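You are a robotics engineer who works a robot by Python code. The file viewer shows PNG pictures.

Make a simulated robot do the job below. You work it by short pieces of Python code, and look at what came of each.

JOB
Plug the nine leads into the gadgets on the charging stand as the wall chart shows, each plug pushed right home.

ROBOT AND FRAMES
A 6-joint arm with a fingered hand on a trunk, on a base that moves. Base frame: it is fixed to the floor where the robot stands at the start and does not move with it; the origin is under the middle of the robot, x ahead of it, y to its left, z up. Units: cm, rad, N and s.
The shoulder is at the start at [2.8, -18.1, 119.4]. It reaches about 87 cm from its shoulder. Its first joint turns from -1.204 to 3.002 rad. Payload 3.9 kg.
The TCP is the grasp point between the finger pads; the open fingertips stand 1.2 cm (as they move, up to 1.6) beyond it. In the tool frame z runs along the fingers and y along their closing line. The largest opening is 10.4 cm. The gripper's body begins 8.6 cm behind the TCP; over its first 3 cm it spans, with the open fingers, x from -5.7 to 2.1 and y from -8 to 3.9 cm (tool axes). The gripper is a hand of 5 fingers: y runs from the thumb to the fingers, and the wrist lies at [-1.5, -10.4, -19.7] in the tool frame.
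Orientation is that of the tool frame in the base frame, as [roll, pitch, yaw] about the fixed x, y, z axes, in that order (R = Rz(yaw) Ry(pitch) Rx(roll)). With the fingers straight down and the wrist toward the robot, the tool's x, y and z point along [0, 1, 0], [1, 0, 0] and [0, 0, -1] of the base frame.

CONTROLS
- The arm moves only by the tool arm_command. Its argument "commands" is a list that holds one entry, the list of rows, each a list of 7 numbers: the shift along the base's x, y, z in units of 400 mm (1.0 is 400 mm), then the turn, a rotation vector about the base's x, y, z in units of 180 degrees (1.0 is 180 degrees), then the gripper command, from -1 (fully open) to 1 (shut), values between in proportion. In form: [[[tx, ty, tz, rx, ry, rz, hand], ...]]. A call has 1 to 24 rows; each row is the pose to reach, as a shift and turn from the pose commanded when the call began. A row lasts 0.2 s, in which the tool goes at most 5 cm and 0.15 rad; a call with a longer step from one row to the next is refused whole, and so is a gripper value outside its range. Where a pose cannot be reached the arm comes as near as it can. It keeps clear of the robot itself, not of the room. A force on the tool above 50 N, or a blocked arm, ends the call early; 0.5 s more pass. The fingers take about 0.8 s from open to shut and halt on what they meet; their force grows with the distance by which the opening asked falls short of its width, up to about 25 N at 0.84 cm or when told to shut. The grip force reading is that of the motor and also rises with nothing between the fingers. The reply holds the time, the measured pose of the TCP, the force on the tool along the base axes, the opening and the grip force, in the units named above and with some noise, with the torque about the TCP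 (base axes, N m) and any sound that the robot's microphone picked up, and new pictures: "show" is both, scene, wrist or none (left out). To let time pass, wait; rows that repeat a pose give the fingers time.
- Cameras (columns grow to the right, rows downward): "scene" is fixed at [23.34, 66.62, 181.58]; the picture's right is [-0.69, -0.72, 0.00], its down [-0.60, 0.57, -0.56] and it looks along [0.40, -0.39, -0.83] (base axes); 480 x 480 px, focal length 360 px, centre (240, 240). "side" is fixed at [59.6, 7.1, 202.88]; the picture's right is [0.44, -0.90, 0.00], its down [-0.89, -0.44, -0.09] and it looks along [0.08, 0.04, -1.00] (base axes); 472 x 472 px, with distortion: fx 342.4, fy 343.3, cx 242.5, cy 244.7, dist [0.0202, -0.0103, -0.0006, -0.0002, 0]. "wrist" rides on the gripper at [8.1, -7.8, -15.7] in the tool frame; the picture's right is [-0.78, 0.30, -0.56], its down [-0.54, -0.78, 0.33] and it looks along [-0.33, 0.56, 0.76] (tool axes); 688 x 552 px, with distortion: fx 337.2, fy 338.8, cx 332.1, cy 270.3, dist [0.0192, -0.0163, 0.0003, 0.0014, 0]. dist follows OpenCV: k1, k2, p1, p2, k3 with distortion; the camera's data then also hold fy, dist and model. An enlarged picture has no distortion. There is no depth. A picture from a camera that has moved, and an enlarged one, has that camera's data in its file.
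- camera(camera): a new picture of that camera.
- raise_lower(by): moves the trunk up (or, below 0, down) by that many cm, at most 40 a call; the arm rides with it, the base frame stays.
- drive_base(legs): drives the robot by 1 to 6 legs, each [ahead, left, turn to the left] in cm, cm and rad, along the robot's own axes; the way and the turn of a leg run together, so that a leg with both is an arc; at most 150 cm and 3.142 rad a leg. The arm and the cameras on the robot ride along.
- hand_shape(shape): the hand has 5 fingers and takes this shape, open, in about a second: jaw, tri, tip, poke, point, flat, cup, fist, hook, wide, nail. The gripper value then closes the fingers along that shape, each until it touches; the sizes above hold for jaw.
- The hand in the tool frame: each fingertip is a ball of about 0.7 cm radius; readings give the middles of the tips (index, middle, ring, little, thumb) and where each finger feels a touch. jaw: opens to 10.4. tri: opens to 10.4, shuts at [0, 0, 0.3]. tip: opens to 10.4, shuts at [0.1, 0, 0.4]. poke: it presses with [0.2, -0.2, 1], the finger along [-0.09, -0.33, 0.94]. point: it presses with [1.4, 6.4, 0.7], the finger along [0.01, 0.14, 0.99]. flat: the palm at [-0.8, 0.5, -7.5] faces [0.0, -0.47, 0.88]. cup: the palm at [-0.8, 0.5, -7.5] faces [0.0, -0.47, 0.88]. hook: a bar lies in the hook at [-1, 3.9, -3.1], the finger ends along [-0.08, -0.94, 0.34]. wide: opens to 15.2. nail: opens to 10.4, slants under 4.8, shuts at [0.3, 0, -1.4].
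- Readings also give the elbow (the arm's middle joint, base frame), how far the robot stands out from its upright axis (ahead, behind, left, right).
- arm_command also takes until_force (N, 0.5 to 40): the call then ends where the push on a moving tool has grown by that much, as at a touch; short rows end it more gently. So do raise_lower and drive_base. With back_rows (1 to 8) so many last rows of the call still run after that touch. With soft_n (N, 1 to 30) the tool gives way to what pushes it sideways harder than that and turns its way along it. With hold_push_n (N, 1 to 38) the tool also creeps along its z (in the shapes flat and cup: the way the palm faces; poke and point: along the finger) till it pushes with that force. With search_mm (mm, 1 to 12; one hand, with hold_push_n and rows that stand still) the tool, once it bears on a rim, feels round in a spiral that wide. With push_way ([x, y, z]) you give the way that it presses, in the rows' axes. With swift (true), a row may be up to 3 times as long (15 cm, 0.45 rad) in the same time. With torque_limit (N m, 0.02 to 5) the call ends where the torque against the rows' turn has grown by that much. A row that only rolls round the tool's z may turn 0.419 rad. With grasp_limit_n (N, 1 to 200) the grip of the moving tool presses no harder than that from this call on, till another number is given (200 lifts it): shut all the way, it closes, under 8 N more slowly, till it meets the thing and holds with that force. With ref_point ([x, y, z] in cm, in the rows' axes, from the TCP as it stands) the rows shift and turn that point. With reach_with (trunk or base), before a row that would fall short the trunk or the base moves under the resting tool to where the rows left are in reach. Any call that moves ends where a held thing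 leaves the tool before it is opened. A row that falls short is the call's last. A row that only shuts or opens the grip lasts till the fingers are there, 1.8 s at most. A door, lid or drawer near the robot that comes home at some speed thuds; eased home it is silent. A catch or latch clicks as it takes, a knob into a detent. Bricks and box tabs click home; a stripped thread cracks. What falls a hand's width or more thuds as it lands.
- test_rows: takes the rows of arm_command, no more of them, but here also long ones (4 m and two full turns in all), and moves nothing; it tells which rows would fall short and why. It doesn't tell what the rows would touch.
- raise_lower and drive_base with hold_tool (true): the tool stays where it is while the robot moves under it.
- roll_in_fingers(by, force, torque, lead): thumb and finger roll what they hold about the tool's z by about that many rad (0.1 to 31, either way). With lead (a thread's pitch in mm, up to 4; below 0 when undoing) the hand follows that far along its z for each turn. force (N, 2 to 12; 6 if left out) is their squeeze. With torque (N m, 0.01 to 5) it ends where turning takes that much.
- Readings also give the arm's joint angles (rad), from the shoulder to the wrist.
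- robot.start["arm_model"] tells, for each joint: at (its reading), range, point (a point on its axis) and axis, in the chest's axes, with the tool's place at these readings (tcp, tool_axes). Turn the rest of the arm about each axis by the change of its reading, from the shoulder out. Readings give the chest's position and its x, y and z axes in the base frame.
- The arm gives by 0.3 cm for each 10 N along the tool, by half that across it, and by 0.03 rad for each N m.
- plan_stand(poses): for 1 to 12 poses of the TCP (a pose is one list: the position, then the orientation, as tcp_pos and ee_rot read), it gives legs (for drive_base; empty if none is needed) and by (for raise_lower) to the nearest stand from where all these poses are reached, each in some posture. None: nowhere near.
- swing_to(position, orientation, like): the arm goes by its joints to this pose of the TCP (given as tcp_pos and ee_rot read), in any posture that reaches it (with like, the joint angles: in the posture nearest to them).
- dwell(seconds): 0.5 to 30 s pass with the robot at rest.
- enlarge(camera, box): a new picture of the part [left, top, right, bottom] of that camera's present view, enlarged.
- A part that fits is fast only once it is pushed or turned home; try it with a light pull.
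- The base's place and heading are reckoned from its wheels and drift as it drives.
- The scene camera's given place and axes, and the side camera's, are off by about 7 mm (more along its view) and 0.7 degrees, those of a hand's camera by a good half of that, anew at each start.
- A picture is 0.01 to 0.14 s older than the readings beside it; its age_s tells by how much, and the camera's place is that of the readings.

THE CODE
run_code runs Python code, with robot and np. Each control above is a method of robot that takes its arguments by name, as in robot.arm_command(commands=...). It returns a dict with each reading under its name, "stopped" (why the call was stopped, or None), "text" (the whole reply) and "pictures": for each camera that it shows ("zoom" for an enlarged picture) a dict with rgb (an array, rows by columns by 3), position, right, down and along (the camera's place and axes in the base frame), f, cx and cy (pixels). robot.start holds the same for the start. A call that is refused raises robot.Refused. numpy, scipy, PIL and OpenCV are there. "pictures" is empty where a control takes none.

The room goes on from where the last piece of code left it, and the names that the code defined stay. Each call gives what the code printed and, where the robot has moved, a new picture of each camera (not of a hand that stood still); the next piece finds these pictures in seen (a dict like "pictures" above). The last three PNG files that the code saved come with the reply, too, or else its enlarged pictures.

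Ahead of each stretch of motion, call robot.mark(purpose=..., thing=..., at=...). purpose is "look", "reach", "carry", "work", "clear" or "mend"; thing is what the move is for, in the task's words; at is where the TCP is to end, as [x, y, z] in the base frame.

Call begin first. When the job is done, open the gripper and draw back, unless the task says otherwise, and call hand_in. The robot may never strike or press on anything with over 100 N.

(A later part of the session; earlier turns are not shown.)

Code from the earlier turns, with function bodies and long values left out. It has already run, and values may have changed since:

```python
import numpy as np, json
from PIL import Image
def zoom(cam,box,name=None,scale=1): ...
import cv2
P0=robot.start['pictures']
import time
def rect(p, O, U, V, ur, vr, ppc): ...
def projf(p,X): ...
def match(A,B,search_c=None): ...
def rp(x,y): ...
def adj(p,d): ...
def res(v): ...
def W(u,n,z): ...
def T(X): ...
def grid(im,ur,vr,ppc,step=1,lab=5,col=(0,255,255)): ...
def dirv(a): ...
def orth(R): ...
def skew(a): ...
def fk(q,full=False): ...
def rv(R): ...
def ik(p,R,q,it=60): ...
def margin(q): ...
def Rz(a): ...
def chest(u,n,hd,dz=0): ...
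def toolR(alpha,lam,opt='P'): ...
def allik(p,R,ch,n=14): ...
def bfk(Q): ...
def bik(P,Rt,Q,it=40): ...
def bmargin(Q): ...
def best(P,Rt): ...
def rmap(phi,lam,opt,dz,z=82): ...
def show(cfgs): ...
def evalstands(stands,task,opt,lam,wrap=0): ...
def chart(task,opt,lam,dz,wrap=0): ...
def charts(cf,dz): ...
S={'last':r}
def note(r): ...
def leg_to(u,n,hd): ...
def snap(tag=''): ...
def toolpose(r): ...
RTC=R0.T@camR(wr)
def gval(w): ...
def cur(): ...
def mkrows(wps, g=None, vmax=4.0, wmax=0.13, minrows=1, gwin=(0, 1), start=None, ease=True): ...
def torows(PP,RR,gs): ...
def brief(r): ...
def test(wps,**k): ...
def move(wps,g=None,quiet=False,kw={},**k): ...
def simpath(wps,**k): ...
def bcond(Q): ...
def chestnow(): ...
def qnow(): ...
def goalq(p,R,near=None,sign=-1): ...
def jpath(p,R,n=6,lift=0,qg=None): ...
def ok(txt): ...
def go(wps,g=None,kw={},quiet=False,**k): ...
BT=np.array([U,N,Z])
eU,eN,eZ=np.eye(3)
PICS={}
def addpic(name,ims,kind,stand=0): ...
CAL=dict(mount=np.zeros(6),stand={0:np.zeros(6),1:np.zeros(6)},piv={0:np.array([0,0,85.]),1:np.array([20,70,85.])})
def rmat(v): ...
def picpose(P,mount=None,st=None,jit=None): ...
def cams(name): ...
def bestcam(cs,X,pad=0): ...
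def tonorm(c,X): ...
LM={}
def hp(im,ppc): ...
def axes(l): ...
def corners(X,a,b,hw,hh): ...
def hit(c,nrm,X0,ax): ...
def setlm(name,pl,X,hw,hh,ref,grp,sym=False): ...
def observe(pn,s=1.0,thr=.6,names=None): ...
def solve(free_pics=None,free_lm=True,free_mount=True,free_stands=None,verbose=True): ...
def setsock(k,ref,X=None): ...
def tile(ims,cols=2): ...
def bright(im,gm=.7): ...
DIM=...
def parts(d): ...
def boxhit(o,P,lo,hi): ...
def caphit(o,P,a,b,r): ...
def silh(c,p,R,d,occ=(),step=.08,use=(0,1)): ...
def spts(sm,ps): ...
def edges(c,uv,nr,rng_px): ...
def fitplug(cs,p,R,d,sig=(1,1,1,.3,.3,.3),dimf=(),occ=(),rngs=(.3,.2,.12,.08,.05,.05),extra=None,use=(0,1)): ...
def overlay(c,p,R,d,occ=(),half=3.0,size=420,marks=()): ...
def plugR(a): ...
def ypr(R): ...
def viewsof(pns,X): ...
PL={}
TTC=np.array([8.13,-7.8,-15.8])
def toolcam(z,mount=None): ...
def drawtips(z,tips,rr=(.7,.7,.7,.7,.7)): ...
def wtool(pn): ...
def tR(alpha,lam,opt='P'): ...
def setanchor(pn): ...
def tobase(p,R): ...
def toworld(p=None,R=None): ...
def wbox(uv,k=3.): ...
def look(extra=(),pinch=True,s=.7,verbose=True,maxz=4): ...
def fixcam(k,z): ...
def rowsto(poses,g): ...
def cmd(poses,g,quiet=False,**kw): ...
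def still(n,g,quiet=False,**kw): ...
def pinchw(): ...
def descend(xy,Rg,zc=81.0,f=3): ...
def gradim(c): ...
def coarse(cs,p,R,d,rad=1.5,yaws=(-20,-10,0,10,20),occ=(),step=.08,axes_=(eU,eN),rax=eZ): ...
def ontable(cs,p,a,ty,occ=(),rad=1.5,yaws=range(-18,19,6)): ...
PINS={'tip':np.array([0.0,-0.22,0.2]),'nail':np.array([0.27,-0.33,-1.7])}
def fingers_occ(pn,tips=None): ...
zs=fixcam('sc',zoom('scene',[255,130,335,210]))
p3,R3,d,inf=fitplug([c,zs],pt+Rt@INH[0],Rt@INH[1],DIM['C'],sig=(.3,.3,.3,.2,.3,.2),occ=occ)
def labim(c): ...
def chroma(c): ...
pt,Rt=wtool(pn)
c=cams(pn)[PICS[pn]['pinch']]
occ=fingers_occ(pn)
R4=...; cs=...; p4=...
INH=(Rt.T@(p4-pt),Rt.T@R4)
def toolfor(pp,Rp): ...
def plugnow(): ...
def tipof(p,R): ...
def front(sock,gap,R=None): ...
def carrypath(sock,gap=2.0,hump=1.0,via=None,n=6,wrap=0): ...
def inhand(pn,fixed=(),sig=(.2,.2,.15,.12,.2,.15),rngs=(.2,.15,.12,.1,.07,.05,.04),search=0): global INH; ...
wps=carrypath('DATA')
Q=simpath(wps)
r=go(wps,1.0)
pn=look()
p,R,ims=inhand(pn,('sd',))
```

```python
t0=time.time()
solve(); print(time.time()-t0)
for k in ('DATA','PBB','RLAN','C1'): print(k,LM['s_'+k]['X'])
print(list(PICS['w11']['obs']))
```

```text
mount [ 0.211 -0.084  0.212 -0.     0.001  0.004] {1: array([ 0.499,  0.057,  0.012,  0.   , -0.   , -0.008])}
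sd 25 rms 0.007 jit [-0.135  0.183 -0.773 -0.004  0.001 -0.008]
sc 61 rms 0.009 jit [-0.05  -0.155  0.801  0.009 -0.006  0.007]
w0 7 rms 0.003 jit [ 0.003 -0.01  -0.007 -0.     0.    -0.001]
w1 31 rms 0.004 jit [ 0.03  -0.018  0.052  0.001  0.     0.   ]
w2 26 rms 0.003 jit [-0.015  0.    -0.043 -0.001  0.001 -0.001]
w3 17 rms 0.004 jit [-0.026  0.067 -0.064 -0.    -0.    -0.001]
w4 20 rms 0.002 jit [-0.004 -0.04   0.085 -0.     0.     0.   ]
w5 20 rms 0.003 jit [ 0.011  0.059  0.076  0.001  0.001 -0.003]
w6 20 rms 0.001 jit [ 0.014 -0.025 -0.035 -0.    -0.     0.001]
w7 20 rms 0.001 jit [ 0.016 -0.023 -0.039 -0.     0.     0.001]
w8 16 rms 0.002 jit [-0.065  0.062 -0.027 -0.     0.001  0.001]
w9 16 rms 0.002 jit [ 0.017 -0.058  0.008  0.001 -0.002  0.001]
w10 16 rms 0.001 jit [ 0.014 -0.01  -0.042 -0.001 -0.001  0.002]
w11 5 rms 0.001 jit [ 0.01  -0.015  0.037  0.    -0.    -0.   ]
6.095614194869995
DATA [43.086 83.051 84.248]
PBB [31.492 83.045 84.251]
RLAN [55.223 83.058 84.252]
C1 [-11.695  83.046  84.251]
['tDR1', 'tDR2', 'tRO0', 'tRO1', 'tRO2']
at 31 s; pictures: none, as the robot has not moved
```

```python
dM=np.array([-0.04,0.24,0]); FO=np.array([-0.04,-0.01,-0.2]); ZT=80.26
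for k in PINS: PINS[k]=PINS[k]+dM
PIN=PINS['nail']
def fingers_occ(pn,tips=None):
    pt,Rt=wtool(pn); rd=PICS[pn]['rd']; tips=np.array(tips or rd['fingertips'])
    i,t=tips[0]+FO,tips[4]+FO; w=lambda x: pt+Rt@np.array(x)
    if rd['shape']=='nail': return [(w(i),w(i+[.1,1.6,-1.]),.72),(w(t),w(t+[.1,-2.2,-1.1]),.88),(w([.1,-3.3,-5]),w([.1,-3.3,-8]),1.7)]
    return [(w(i),w(i+[.1,.7,-1.8]),.72),(w(t),w(t+[.2,-.8,-1.8]),.88),(w(t+[.2,-.8,-1.8]),w(t+[.4,-2,-4.5]),1.1),(w([.1,-3.3,-5]),w([.1,-3.3,-8]),1.7)]
# redo the two-view fit of w10 with the new calibration
pt,Rt=wtool('w10'); c=cams('w10')[PICS['w10']['pinch']]; zs2=fixcam('sc',zs)
p4,R4,d,inf=fitplug([c,zs2],p4+[.04,.21,-.04],R4,DIM['C'],sig=(.2,.2,.2,.3,.3,.2),occ=fingers_occ('w10'),rngs=(.15,.12,.1,.07,.05,.04)); INH=(Rt.T@(p4-pt),Rt.T@R4); print(INH[0],ypr(R4),inf['inl'])
VD=(np.array([0,0,0.])-(TTC+RTC@CAL['mount'][:3])); VD/=np.linalg.norm(VD)
def inhand(pn,fixed=(),sig=(.2,.2,.2,.08,.2,.15),rngs=(.2,.15,.12,.1,.07,.05,.04),search=0,sdep=.04,dep=None,keep=True):
    global INH
    pt,Rt=wtool(pn); cs=[cams(pn)[PICS[pn]['pinch']]]; occ=fingers_occ(pn); p,R=pt+Rt@INH[0],Rt@INH[1]; d=DIM[S['ty']]
    dep=INH[0][2] if dep is None else dep
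    if search: p,R=coarse(cs,p,R,d,search,(-8,-4,0,4,8),axes_=(R[:,0],R[:,1]),rax=R[:,2],step=.05)
    for k in fixed:
        c0=fixcam(k,P0['side' if k=='sd' else 'scene']); uv=projf(c0,p)[0]; n_=472 if k=='sd' else 480
        l,t=np.clip(np.round(uv-40),0,n_-80).astype(int); cs.append(fixcam(k,zoom('side' if k=='sd' else 'scene',[int(l),int(t),int(l+80),int(t+80)])))
    ex=lambda p,R:((Rt.T@(p-pt))[2]-dep)/sdep
    p,R,d,inf=fitplug(cs,p,R,d,sig=sig,occ=occ,rngs=rngs,extra=ex); S['cs']=cs
    if keep: INH=(Rt.T@(p-pt),Rt.T@R)
    print('plug',p,ypr(R),'tip',tipof(p,R),'inl',inf['inl'],'sd',inf['sd'][:3],np.degrees(inf['sd'][3:]).round(1),'inhand',Rt.T@(p-pt))
    return p,R,[overlay(c_,p,R,d,occ,size=480,half=2.6) for c_ in cs]
setanchor('w11'); p,R,ims=inhand('w11'); print(LM['s_DATA']['X'])
Image.fromarray(tile(ims+[chroma(S['cs'][0])],2)).save('a.png')
```

```text
[ 0.309 -0.136 -1.349] [97.9  2.2 -0.2] [0.94, 0.54]
plug [43.493 78.857 84.185] [ 0.7 -2.9  0.3] tip [43.47  80.795 84.088] inl [0.92] sd [0.017 0.02  0.039] [3.  1.1 0.6] inhand [ 0.232 -0.146 -1.346]
[43.086 83.051 84.248]
at 31 s; pictures: a.png
```

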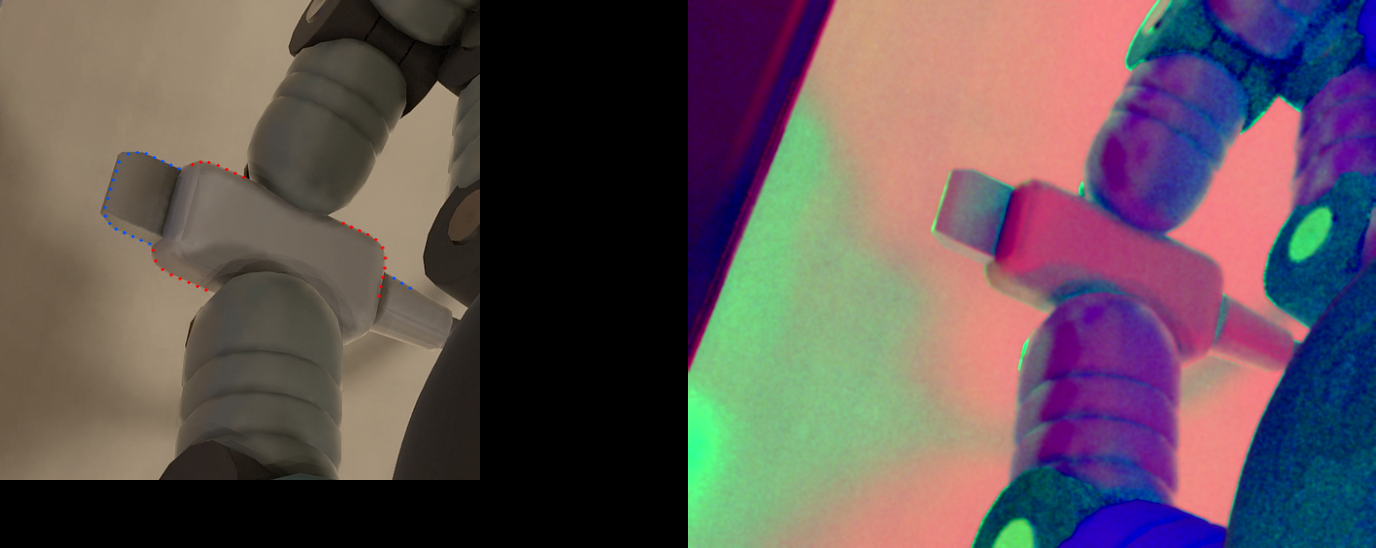

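```python
def escore(c,p,R,d,occ):
    sm=silh(c,p,R,d,occ,step=.04); uv=projf(c,spts(sm,parts(d))@R.T+p); lab=labim(c); nr=sm[:,4:6]
    f=lambda t: cv2.remap(lab,(uv[:,0:1]+nr[:,0:1]*t-.5).astype(np.float32),(uv[:,1:2]+nr[:,1:2]*t-.5).astype(np.float32),cv2.INTER_LINEAR)[:,0]
    return float(np.sqrt(np.linalg.norm(f(1.3)-f(-1.3),axis=1)).mean())
pn='w11'; pt,Rt=wtool(pn); c=cams(pn)[PICS[pn]['pinch']]; occ=fingers_occ(pn); d=DIM['C']; ims=[]
for pit in (-9,-6,-3,0,3,6):
    R0_=plugR(0)@rmat([0,-np.radians(pit),0])
    p1,R1,_,inf=fitplug([c],p+[0,.03,0],R0_,d,sig=(.2,.2,.2,.08,.001,.15),occ=occ,rngs=(.15,.1,.07,.05,.04),extra=lambda p,R:((Rt.T@(p-pt))[2]+1.35)/.04)
    print(pit,p1,ypr(R1),tipof(p1,R1),inf['inl'],round(escore(c,p1,R1,d,occ),3))
zz=zoom('wrist',[275,295,365,367]); Image.fromarray(cv2.resize(np.clip((zz['rgb'].astype(float)-40)*2.2,0,255).astype(np.uint8),None,fx=1.5,fy=1.5,interpolation=cv2.INTER_CUBIC)).save('a.png')
```

```text
-9 [43.495 78.83  84.183] [-2.4 -9.  -1.5] [43.575 80.745 83.881] [0.77] 2.702
-6 [43.498 78.835 84.178] [-0.9 -6.   0.1] [43.528 80.764 83.975] [0.83] 2.756
-3 [43.495 78.857 84.184] [ 0.6 -3.   1.4] [43.473 80.795 84.083] [0.92] 3.027
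0 [43.49  78.861 84.197] [ 2.2 -0.  -0.9] [43.415 80.799 84.196] [0.76] 2.491
3 [43.493 78.925 84.186] [ 3.8  3.  -0.8] [43.366 80.858 84.287] [0.76] 2.607
6 [43.494 78.96  84.187] [5.4 6.  0.3] [43.313 80.881 84.39 ] [0.72] 2.371
at 31 s; pictures: a.png
```

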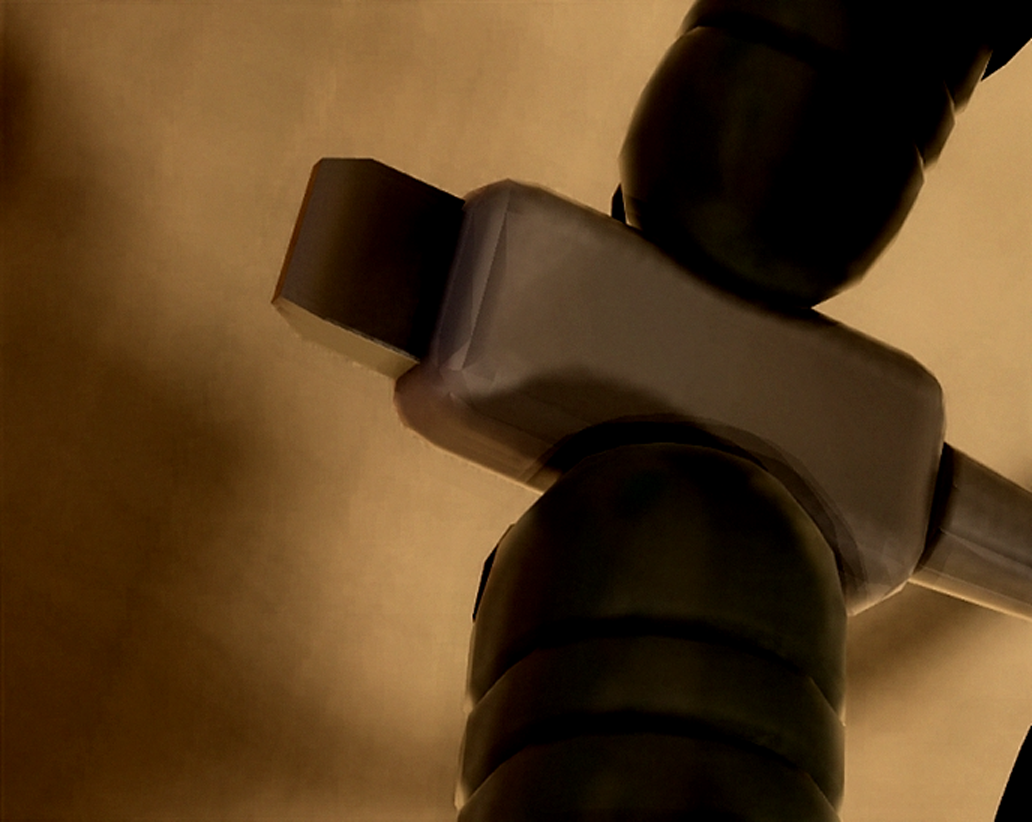

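```python
DIM['C'].update(ml=.70)
p,R,ims=inhand('w11')
r=go([tobase(*toolfor(front('DATA',0.5),plugR(0)))],1.0,vmax=1.0,minrows=2)
pn=look(); p,R,ims=inhand(pn); print('err',tipof(p,R)-LM['s_DATA']['X'])
Image.fromarray(tile(ims,1)).save('a.png')
```

```text
plug [43.498 78.843 84.182] [ 1.7 -0.9  0.5] tip [43.44  80.822 84.149] inl [0.95] sd [0.017 0.021 0.039] [2.8 0.9 0.6] inhand [ 0.217 -0.141 -1.344]
t 31.9 tcp [42.756 80.428 82.82 ] F [0.295 0.207 0.   ] w 0.85 gf 5.1 q [ 0.827  0.346  0.85  -0.435 -1.536  1.559] stop None
    ['touch: [[0.24, 0.49, -1.18], -, -, -, [0.2, -0.85, -1.39]]', "joints allow a turn about the tool's z of: [0.349, -2.443]"]
w12 n 6 jit [-0.004 -0.036 -0.032  0.     0.     0.001] tool [43.262 80.316 82.845]
plug [43.08  80.433 84.193] [-0.4 -0.9  1.6] tip [43.093 82.413 84.16 ] inl [0.85] sd [0.019 0.021 0.038] [2.7 0.9 0.6] inhand [ 0.22  -0.139 -1.34 ]
err [ 0.007 -0.638 -0.087]
at 32 s; pictures: scene, wrist, side, a.png
```

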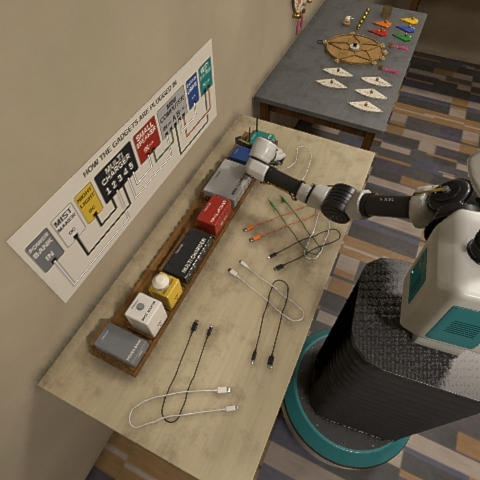

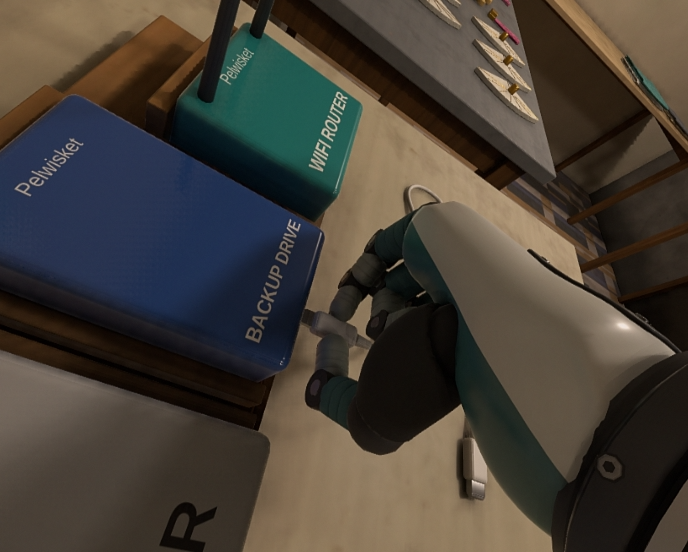

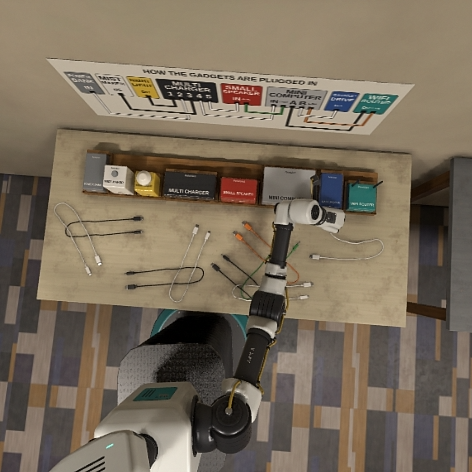

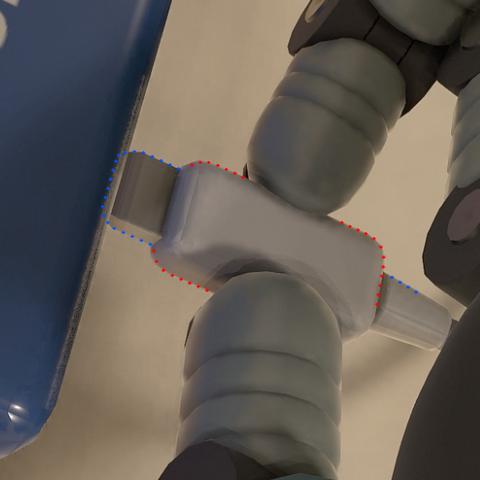

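```python
def pushin(sock,depth=None,f=4,step=.15,corr=True,**kw):
    d=DIM[S['ty']]; p,R=plugnow(); e=LM['s_'+sock]['X']-tipof(p,R); pt,Rt=toworld()
    depth=d['ml']+.25 if depth is None else depth; L=e[1]+depth; n=int(np.ceil(L/step)); poses=[]
    for i in range(1,n+1):
        k=min(1,i*step/max(e[1]-.25,.15)) if corr else 0
        poses.append(tobase(pt+[e[0]*k,L*i/n,e[2]*k],Rt))
    r=cmd(poses,S['g'],until_force=f,**kw); print('tip-socket',tipof(*plugnow())-LM['s_'+sock]['X'],'home at',d['ml']); return r
robot.mark(purpose='work',thing='small white plug into BACKUP DRIVE DATA',at=list(W(42.75,81.75,82.9)))
r=pushin('DATA'); print(r['fingertips'])
pn=look(); p,R,ims=inhand(pn,keep=False); print('err',tipof(p,R)-LM['s_DATA']['X'])
Image.fromarray(tile(ims,1)).save('a.png')
```

```text
t 34.3 tcp [42.703 81.447 82.93 ] F [ 0.382 -1.222 -0.8  ] w 0.86 gf 5.1 q [ 0.878  0.339  0.766 -0.452 -1.497  1.567] stop stopped in row 9: the force on the tool changed by as much as was asked; the commanded pose now lies on the row's line, as far along as the tool got
    ['touch: [[0.1, 0.41, -1.1], -, -, -, [0.17, -0.76, -1.22]]', "joints allow a turn about the tool's z of: [0.175, -2.443]", "stopped in row 9: the force on the tool changed by as much as was asked; the commanded pose now lies on the row's line, as far along as the tool got"]
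tip-socket [-0.034  0.378  0.029] home at 0.7
[[0.3, 0.99, -1.41], [-0.72, -0.26, -5.71], [-2.47, -0.46, -6.4], [-3.67, -0.58, -6.9], [0.1, -1.43, -1.43]]
w13 n 6 jit [-0.074 -0.126 -0.044 -0.001  0.001  0.003] tool [43.383 81.279 82.959]
plug [43.194 81.219 84.295] [-3.8 -7.6  2.4] tip [43.323 83.178 84.032] inl [0.56] sd [0.021 0.022 0.038] [3.6 2.  1.3] inhand [ 0.047 -0.134 -1.344]
err [ 0.237  0.127 -0.216]
at 34 s; pictures: scene, wrist, side, a.png
```

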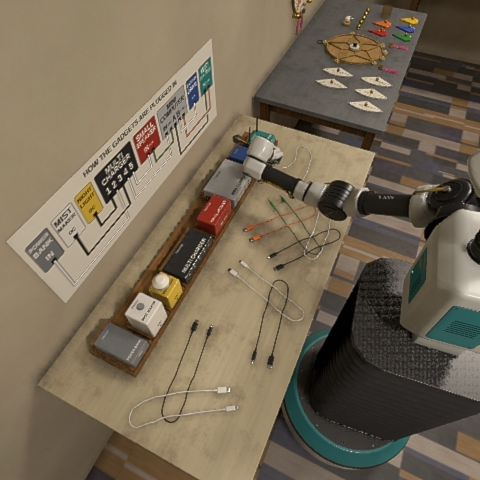

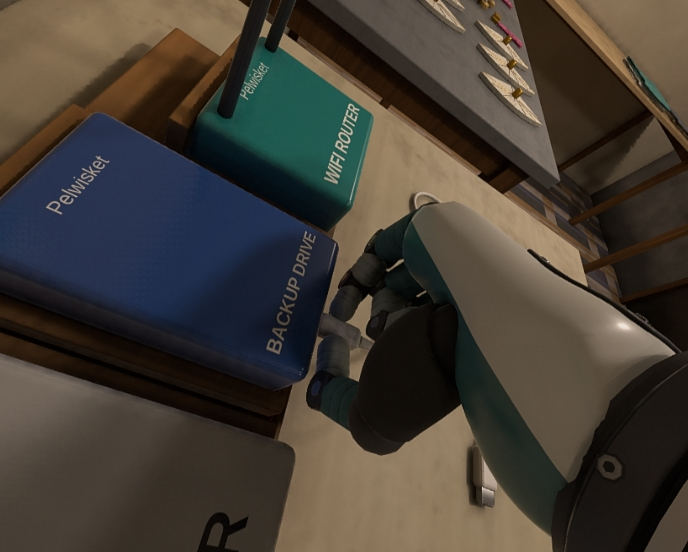

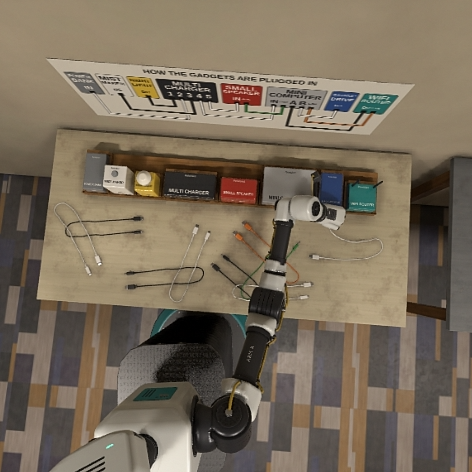

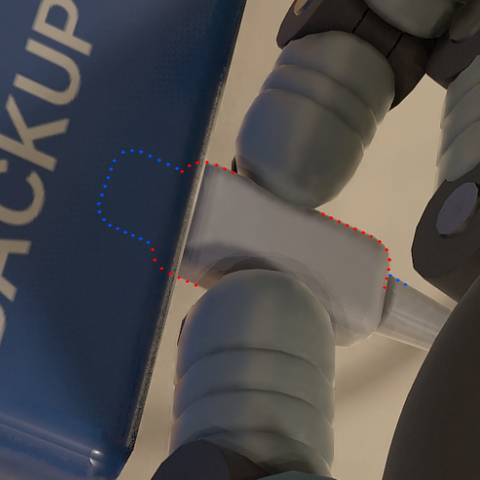

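```python
def wayN(): return [float(x) for x in BT.T@rmat(CAL['stand'][S['stand']][3:]).T@eN]
r=still(5,1.0,grasp_limit_n=9,hold_push_n=7,push_way=wayN()); print(r['fingertips'],r['moment'])
pn=look(); 
def inhand2(pn):
    pt,Rt=wtool(pn); c=cams(pn)[PICS[pn]['pinch']]; occ=fingers_occ(pn); p,R=pt+Rt@INH[0],Rt@INH[1]; d=DIM[S['ty']]
    return c,occ,p,R,d
p,R,ims=inhand(pn,keep=False); print('err',tipof(p,R)-LM['s_DATA']['X'])
Image.fromarray(tile(ims+[zoom('side',[290,175,370,255])['rgb']],2)).save('a.png')
```

```text
t 35.5 tcp [42.837 81.513 82.9  ] F [ 0.599 -5.065  0.3  ] w 0.71 gf 9.1 q [ 0.899  0.335  0.724 -0.461 -1.482  1.576] stop None
    ['mean force: [-3.62, -1.34, 0.32]', 'touch: [[0.2, 0.41, -1.12], -, -, -, [0.17, -0.81, -1.46]]', "joints allow a turn about the tool's z of: [0.175, -2.443]"]
[[0.43, 0.95, -1.41], [-0.81, -0.29, -5.76], [-2.51, -0.42, -6.52], [-3.73, -0.47, -7.04], [0.1, -1.43, -1.43]] [0.05, -0.06, 0.01]
w14 n 6 jit [-0.212 -0.045 -0.015 -0.     0.001  0.004] tool [43.485 81.444 82.894]
plug [43.238 81.514 84.236] [-4.2 -6.7  0.8] tip [43.381 83.475 84.005] inl [0.45] sd [0.029 0.023 0.039] [4.1 4.1 2.4] inhand [ 0.169 -0.202 -1.341]
err [ 0.295  0.424 -0.243]
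at 36 s; pictures: scene, wrist, side, a.png
```

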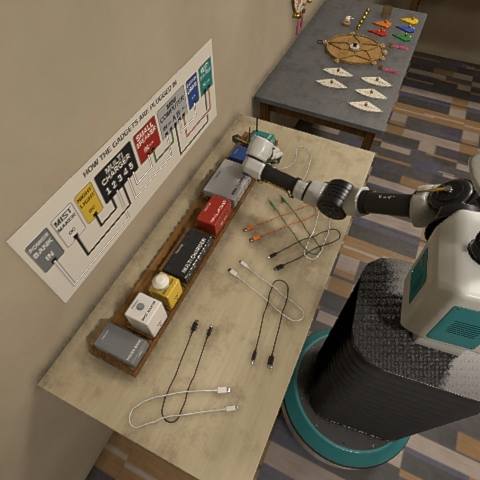

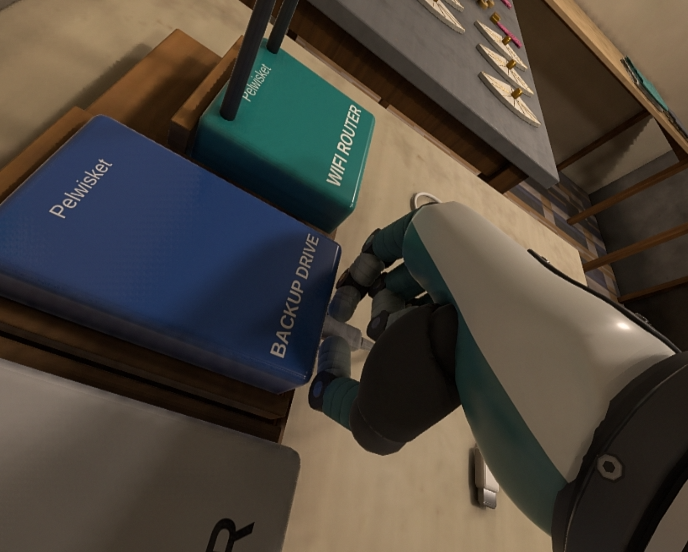

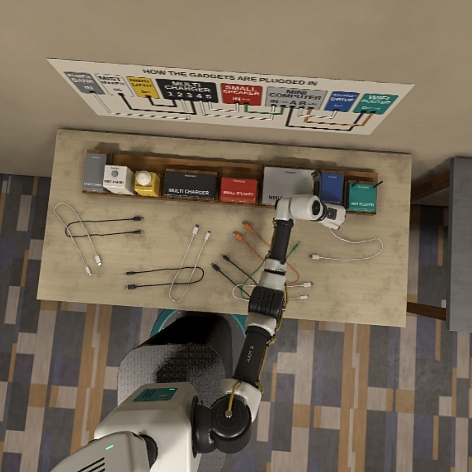

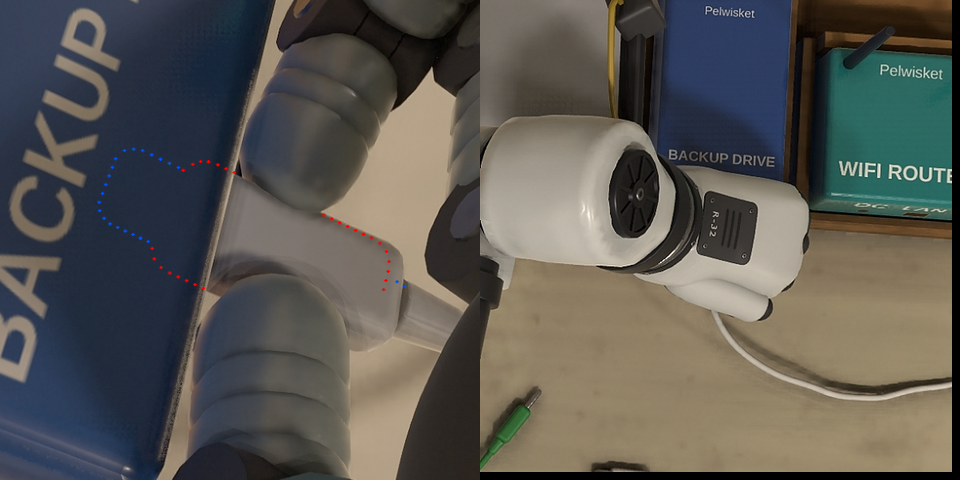

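```python
GB={'PB':(-41.9,-34.8,86.85),'MIST':(-32.5,-25.3,92.8),'NIGHT':(-22.9,-16.6,90.8),'CH':(-14.3,3.3,87.0),'SP':(5.5,17.3,89.8),'PC':(19.7,37.1,87.4),'DR':(39.4,46.7,86.8),'RO':(49.0,58.3,87.0)}
def nfront(): return LM['s_PA']['X'][1]
_silh0=silh
def silh(c,p,R,d,occ=(),step=.08,use=(0,1)):
    out=_silh0(c,p,R,d,occ,step,use); P=spts(out,parts(d))@R.T+p; vis=np.ones(len(P),bool)
    if p[1]>78.5:
        for lo,hi,zt in GB.values(): vis&=~boxhit(c['position'],P,np.array([lo,nfront()-.05,82]),np.array([hi,nfront()+9,zt-.15]))
    return out[vis]
def fitin(pn,sock,rng_=(-.6,.31)):
    # plug near or in a socket: search along its axis, then refine
    pt,Rt=wtool(pn); c=cams(pn)[PICS[pn]['pinch']]; occ=fingers_occ(pn); p,R=pt+Rt@INH[0],Rt@INH[1]; d=DIM[S['ty']]; res_=[]
    for dx in np.arange(*rng_,.15):
        p1,R1,_,inf=fitplug([c],p+R[:,0]*dx,R,d,sig=(.1,.15,.15,.06,.08,.08),occ=occ,rngs=(.15,.1,.07,.05),extra=lambda p,R:((Rt.T@(p-pt))[2]-INH[0][2])/.05,use=(0,1,2))
        res_.append((escore2(c,p1,R1,d,occ),p1,R1,inf['inl']))
    e,p1,R1,inl=max(res_,key=lambda a:a[0]); print('fit',round(e,2),p1,ypr(R1),'tip-socket',tipof(p1,R1)-LM['s_'+sock]['X'],'depth by centre %.2f of %.2f'%(p1[1]+d['L']/2+d['ml']-LM['s_'+sock]['X'][1],d['ml']),inl,'inhand',Rt.T@(p1-pt))
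    return p1,R1,overlay(c,p1,R1,d,occ,size=480,half=2.6)
def escore2(c,p,R,d,occ):
    sm=silh(c,p,R,d,occ,step=.04,use=(0,1,2)); uv=projf(c,spts(sm,parts(d))@R.T+p); lab=labim(c); nr=sm[:,4:6]
    f=lambda t: cv2.remap(lab,(uv[:,0:1]+nr[:,0:1]*t-.5).astype(np.float32),(uv[:,1:2]+nr[:,1:2]*t-.5).astype(np.float32),cv2.INTER_LINEAR)[:,0]
    return float(np.sqrt(np.linalg.norm(f(1.5)-f(-1.5),axis=1)).mean())
ims=[fitin(k,'DATA')[2] for k in ('w12','w13','w14')]
Image.fromarray(tile(ims,3)).save('a.png')
def gadget_shift(box,names):
    z=zoom('side',box); addpic('tmp',z,'fix'); PICS['tmp']['jit']=PICS['sd']['jit'].copy()
    for k in names:
        l=LM[k]; ref=l['ref']
    observe('tmp',.6,names=names); c=cams('tmp')[0]; c0=cams('sd')[0]
    for k,(uv,mx) in PICS['tmp']['obs'].items(): print(k,(hit(c,uv,LM[k]['X'],2)-hit(c0,PICS['sd']['obs'][k][0],LM[k]['X'],2))[:2],round(mx,2))
    del PICS['tmp']
gadget_shift([305,160,385,240],['tDR0','tDR1','tDR2','tRO0','tRO1','tRO2'])
```

```text
fit 3.38 [43.082 80.446 84.192] [-1.2 -2.5  2.7] tip-socket [ 0.04  -0.627 -0.141] depth by centre -0.62 of 0.70 [0.98] inhand [ 0.232 -0.138 -1.338]
fit 3.42 [43.206 81.137 84.281] [0.4 0.2 2. ] tip-socket [0.108 0.066 0.04 ] depth by centre 0.07 of 0.70 [1.0] inhand [-0.036 -0.116 -1.336]
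fit 3.21 [43.257 81.24  84.216] [ 0.2 -1.2  1.8] tip-socket [ 0.166  0.169 -0.072] depth by centre 0.17 of 0.70 [0.68] inhand [-0.103 -0.162 -1.343]
tDR0 [0.011 0.089] 0.98
tDR1 [0.008 0.093] 0.9
tDR2 [0.012 0.091] 0.95
tRO0 [ 0.016 -0.002] 0.97
tRO1 [ 0.001 -0.005] 0.98
tRO2 [ 0.001 -0.007] 0.99
at 36 s; pictures: a.png
```

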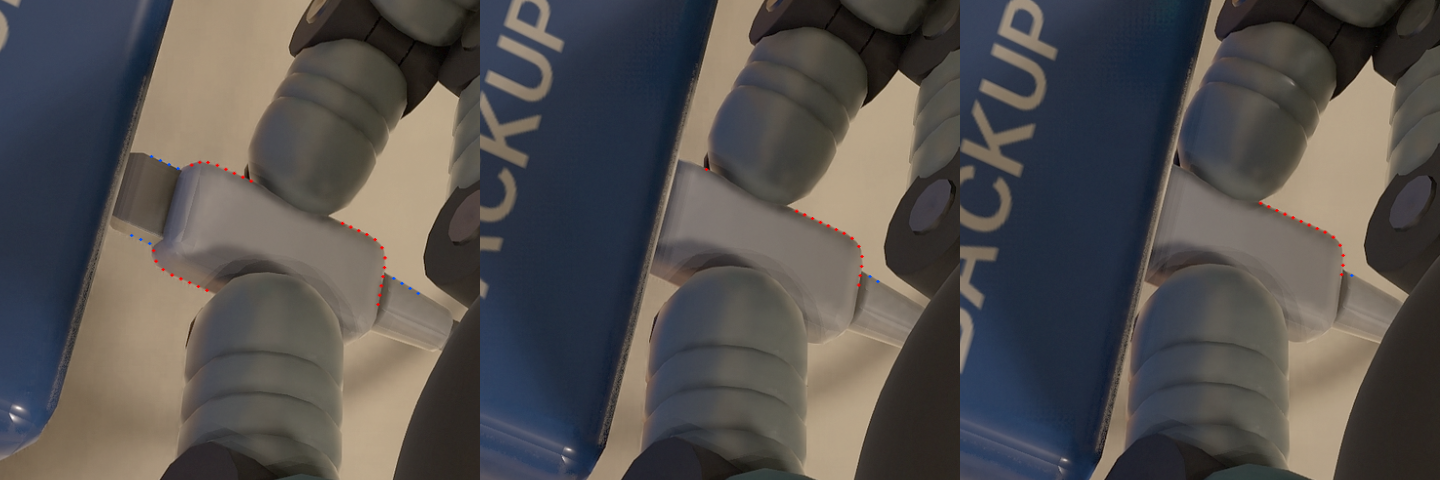

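```python
def shiftg(gname,dx):
    for k,l in LM.items():
        if l['grp'][1:]==gname: l['X']=l['X']+dx; l['sh']=l.get('sh',0)+np.array(dx)
# templates must be cut where the landmark was when its reference picture was taken
def observe(pn,s=1.0,thr=.6,names=None):
    P=PICS[pn]; cs=cams(pn); n=0; rc={}
    for k,l in LM.items():
        if l['ref']==pn or (names and k not in names): continue
        P['obs'].pop(k,None)
        if l.get('off'): continue
        a,b=axes(l); ax=2 if l['pl']=='top' else 1
        c=bestcam(cs,corners(l['X'],a,b,l['hw']+.1,l['hh']+.1))
        if c is None: continue
        v=l['X']-c['position']; d=np.linalg.norm(v); inc=(-v[2] if ax==2 else v[1])/d
        if inc<.16: continue
        if l['ref'] not in rc: rc[l['ref']]=cams(l['ref'])
        X0=l['X']-l.get('sh',0)
        cr=bestcam(rc[l['ref']],corners(X0,a,b,l['hw'],l['hh'])) or rc[l['ref']][0]
        Xr=hit(cr,PICS[l['ref']]['obs'][k][0],X0,ax); ppc=30; e=.4
        A=hp(rect(cr,Xr,a,b,(-l['hw']-e,l['hw']+e),(-l['hh']-e,l['hh']+e),ppc),ppc)[12:-12,12:-12]
        B=hp(rect(c,l['X'],a,b,(-l['hw']-e-s,l['hw']+e+s),(-l['hh']-e-s,l['hh']+e+s),ppc),ppc)[12:-12,12:-12]
        dx,dy,mx=match(A,B)
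        if mx>thr and max(abs(dx),abs(dy))<s*ppc-1.5:
            P['obs'][k]=(tonorm(c,l['X']+(a*dx+b*dy)/ppc),mx); n+=1
    return n
shiftg('DR',np.array([0,.095,0]))
for k in ('w13','w14'):
    observe(k,.3); solve([k],False,False,[],True); fitin(k,'DATA')
setanchor('w14')
r=still(1,1.0,grasp_limit_n=14); print(r['fingertips'])
pn=look(); p,R,im=fitin(pn,'DATA'); Image.fromarray(im).save('a.png')
```

```text
mount [ 0.211 -0.084  0.212 -0.     0.001  0.004] {}
w13 6 rms 0.001 jit [-0.091 -0.029 -0.03  -0.     0.001 -0.001]
fit 3.37 [43.159 81.215 84.29 ] [0.3 0.2 1.9] tip-socket [0.062 0.049 0.048] depth by centre 0.05 of 0.70 [1.0] inhand [-0.035 -0.119 -1.336]
mount [ 0.211 -0.084  0.212 -0.     0.001  0.004] {}
w14 6 rms 0.004 jit [-0.243  0.051  0.007  0.     0.001  0.   ]
fit 3.22 [43.188 81.316 84.234] [-1.1 -1.1  1.4] tip-socket [ 0.14   0.15  -0.051] depth by centre 0.15 of 0.70 [0.94] inhand [-0.106 -0.175 -1.343]
t 36.3 tcp [42.842 81.554 82.93 ] F [ 0.608 -6.142  0.7  ] w 0.61 gf 14.0 q [ 0.901  0.335  0.724 -0.461 -1.482  1.576] stop None
    ['mean force: [-5.42, -3.29, 0.33]', 'touch: [[0.46, 0.44, -1.06], -, -, -, [0.37, -0.78, -1.23]]', "joints allow a turn about the tool's z of: [0.175, -2.443]"]
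[[0.66, 0.89, -1.39], [-0.84, -0.24, -5.86], [-2.51, -0.42, -6.52], [-3.73, -0.47, -7.04], [0.06, -1.28, -1.5]]
w15 n 6 jit [-0.231  0.048 -0.     0.     0.001  0.   ] tool [43.424 81.546 82.918]
fit 3.2 [43.204 81.393 84.236] [ 3.9 -2.   2.3] tip-socket [-0.018  0.221 -0.08 ] depth by centre 0.23 of 0.70 [1.0] inhand [-0.053 -0.156 -1.336]
at 36 s; pictures: scene, wrist, side, a.png
```

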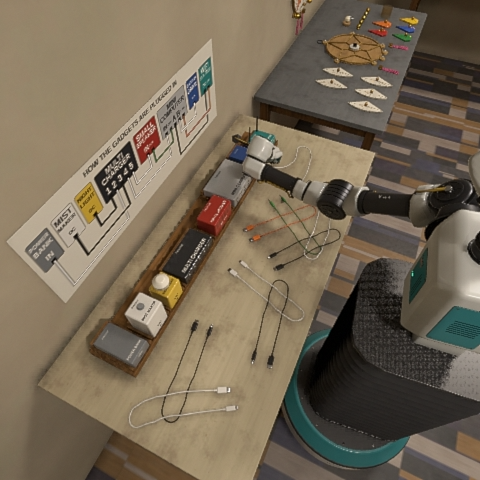

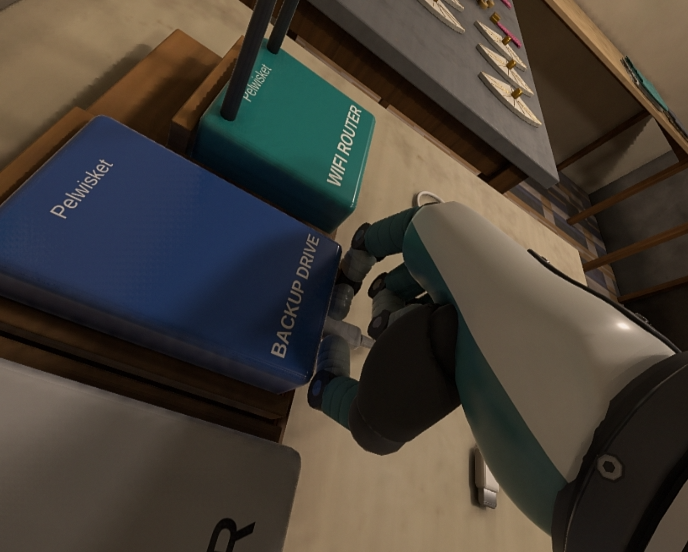

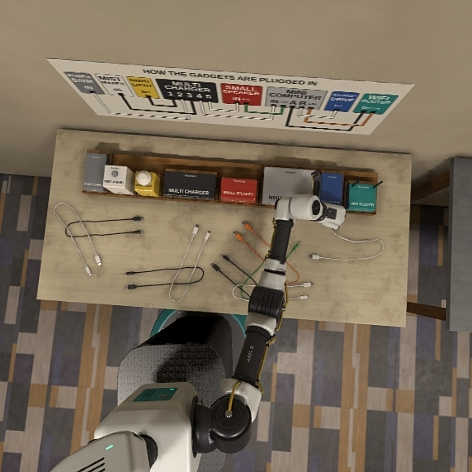

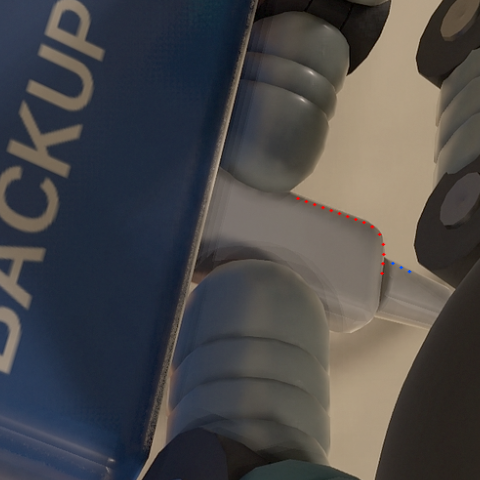

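```python
pt,Rt=wtool(pn); INH=(Rt.T@(p-pt),Rt.T@R)
r=still(6,1.0,hold_push_n=11,push_way=wayN()); print(r['fingertips'],r['moment'])
pn=look(); p,R,im=fitin(pn,'DATA'); Image.fromarray(tile([im,bright(zoom('wrist',[280,200,420,400])['rgb'])])).save('a.png')
```

```text
t 37.9 tcp [42.88  81.818 82.89 ] F [ -0.64  -10.163   0.5  ] w 0.58 gf 14.1 q [ 0.915  0.333  0.696 -0.466 -1.468  1.578] stop None
    ['mean force: [-8.19, -2.82, 1.02]', 'touch: [[0.51, 0.36, -1.14], -, -, -, [0.34, -0.75, -1.29]]', "joints allow a turn about the tool's z of: [0.175, -2.443]"]
[[0.66, 0.79, -1.36], [-0.84, -0.24, -5.86], [-2.51, -0.42, -6.52], [-3.73, -0.47, -7.04], [0.24, -1.26, -1.43]] [0.07, -0.12, 0.05]
w16 n 6 jit [ 0.008 -0.12  -0.024 -0.001 -0.    -0.   ] tool [43.448 81.721 82.954]
fit 3.26 [43.218 81.511 84.275] [ 4.6 -3.5  2.4] tip-socket [-0.028  0.335 -0.092] depth by centre 0.35 of 0.70 [1.0] inhand [-0.112 -0.161 -1.343]
at 38 s; pictures: scene, wrist, side, a.png
```

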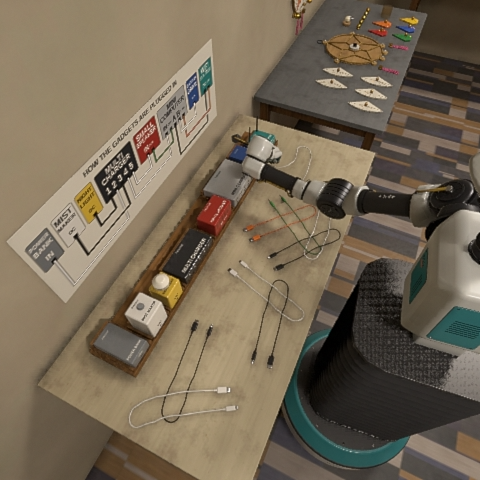

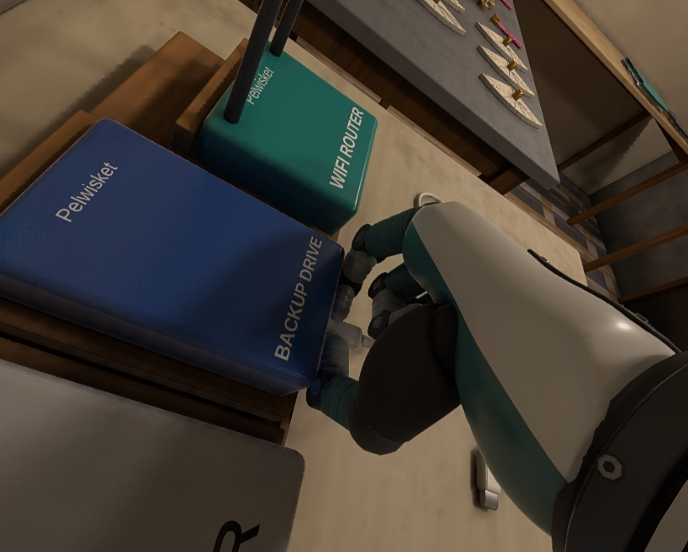

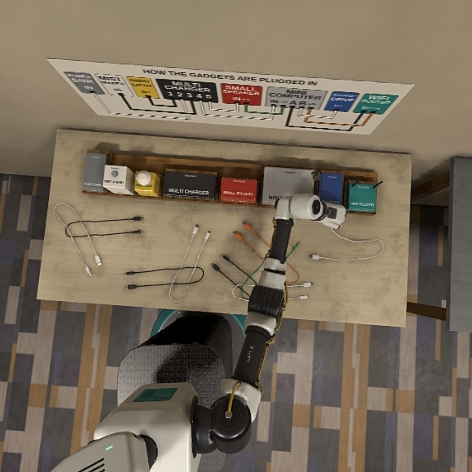

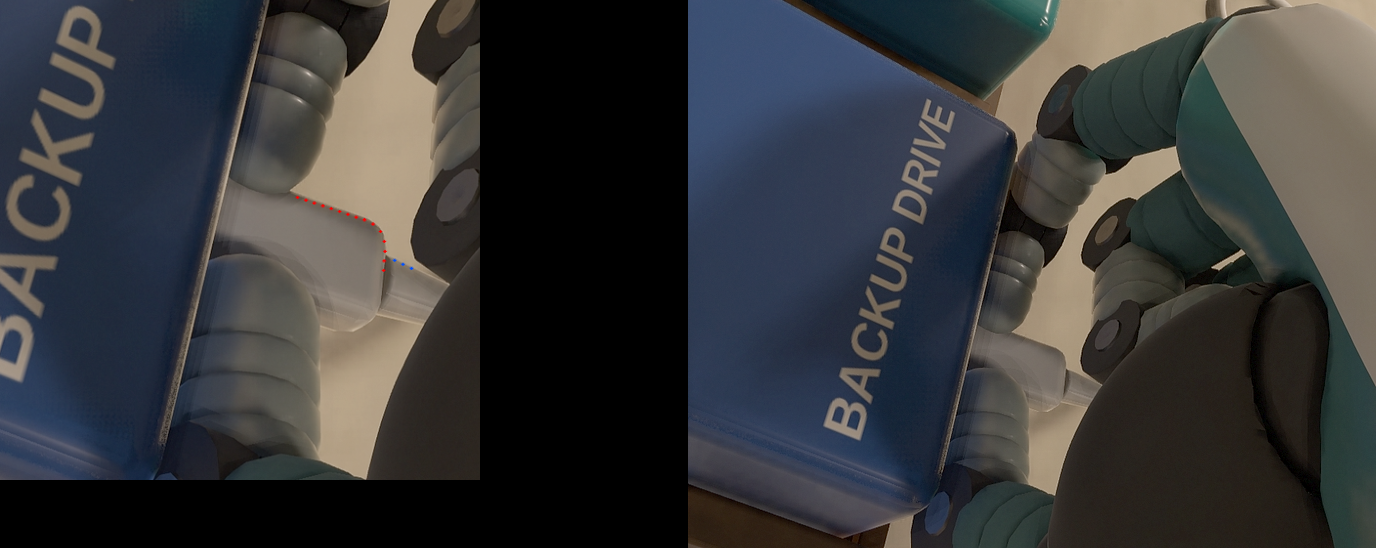

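```python
JS=[.13,.002]
gadget_shift([305,160,385,240],['tDR0','tDR1','tDR2','tRO0','tRO1','tRO2'])
print(r['text'])
for k in ('w13','w14','w15','w16'):
    solve([k],False,False,[],False); fitin(k,'DATA')
setanchor('w16')
Image.fromarray(tile([zoom('side',[305,175,365,235])['rgb'],zoom('scene',[230,130,290,190])['rgb']])).save('a.png')
```

```text
tDR0 [0.01  0.089] 0.98
tDR1 [0.009 0.103] 0.69
tDR2 [0.012 0.094] 0.92
tRO0 [ 0.016 -0.002] 0.97
tRO1 [ 0.001 -0.005] 0.98
tRO2 [ 0.001 -0.007] 0.99
clock: 37.9
tcp_pos: [91.81, -10.19, 82.89]
ee_rot: [3.106, -0.089, 0.3]
ft_force: [-9.7, -3.1, 0.5]
mean force: [-8.19, -2.82, 1.02]
moment: [0.07, -0.12, 0.05]
gripper_width: 0.58
finger_force: 14.1
shape: nail
fingertips: [[0.66, 0.79, -1.36], [-0.84, -0.24, -5.86], [-2.51, -0.42, -6.52], [-3.73, -0.47, -7.04], [0.24, -1.26, -1.43]]
touch: [[0.51, 0.36, -1.14], -, -, -, [0.34, -0.75, -1.29]]
joint angles: [0.915, 0.333, 0.0, 0.696, -0.466, -1.468, 1.578]
elbow: [54.76, -2.39, 101.23]
joints allow a turn about the tool's z of: [0.175, -2.443]
trunk travel left (down, up): [-30.2, 15.5]
robot x, y, heading: [16.27, 9.95, 0.491]
stands out: [61.2, 30.3, 28.4, 58.9]
chest position: [15.13, 9.28, 119.74]
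chest axes: [[0.8787, 0.4729, -0.0649], [-0.4737, 0.8807, 0.0028], [0.0584, 0.0283, 0.9979]]
fit 3.35 [43.158 81.211 84.287] [0.6 0.4 2.3] tip-socket [0.05  0.046 0.052] depth by centre 0.05 of 0.70 [1.0] inhand [-0.039 -0.121 -1.336]
fit 3.21 [43.194 81.279 84.218] [2.  0.7 2.4] tip-socket [ 0.039  0.112 -0.006] depth by centre 0.11 of 0.70 [0.8] inhand [-0.144 -0.163 -1.328]
fit 3.2 [43.195 81.393 84.237] [ 4.5 -2.1  2.4] tip-socket [-0.047  0.22  -0.084] depth by centre 0.23 of 0.70 [0.96] inhand [-0.054 -0.162 -1.335]
fit 3.26 [43.218 81.51  84.271] [ 4.7 -3.5  2.4] tip-socket [-0.032  0.334 -0.098] depth by centre 0.34 of 0.70 [0.96] inhand [-0.112 -0.164 -1.343]
at 38 s; pictures: a.png
```

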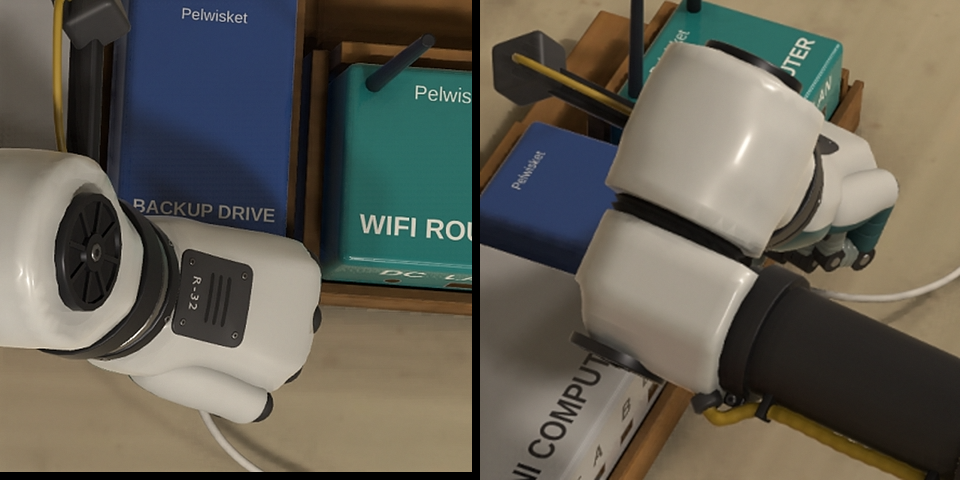

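```python
pt,Rt=wtool(pn); INH=(Rt.T@(p-pt),Rt.T@R)
pw_,Rw=toworld(); r=cmd([tobase(pw_+[-.1*min(1,i/2),0,0],Rw) for i in range(1,8)],1.0,hold_push_n=16,push_way=wayN()); print(r['fingertips'],r['moment'])
pn=look(); p,R,im=fitin(pn,'DATA'); Image.fromarray(tile([im,bright(zoom('wrist',[280,200,420,400])['rgb'])])).save('a.png')
```

```text
t 39.7 tcp [42.701 82.156 83.02 ] F [ -0.49 -14.73   0.7 ] w 0.59 gf 13.8 q [ 0.944  0.328  0.642 -0.478 -1.449  1.59 ] stop None
    ['mean force: [-11.66, -4.15, 0.96]', 'touch: [[0.47, 0.44, -1.24], -, -, -, [0.33, -0.81, -1.23]]', "joints allow a turn about the tool's z of: [0.175, -2.269]", 'heard: snap']
[[0.61, 0.77, -1.35], [-0.84, -0.24, -5.86], [-2.51, -0.42, -6.52], [-3.73, -0.47, -7.04], [0.26, -1.26, -1.52]] [0.06, -0.17, 0.01]
w17 n 6 jit [-0.105 -0.01   0.065  0.    -0.    -0.001] tool [43.361 82.06  82.906]
fit 3.23 [43.129 81.786 84.216] [ 2.6 -0.6  2.8] tip-socket [-0.046  0.618 -0.051] depth by centre 0.62 of 0.70 [0.95] inhand [-0.18  -0.157 -1.337]
at 40 s; pictures: scene, wrist, side, a.png
```

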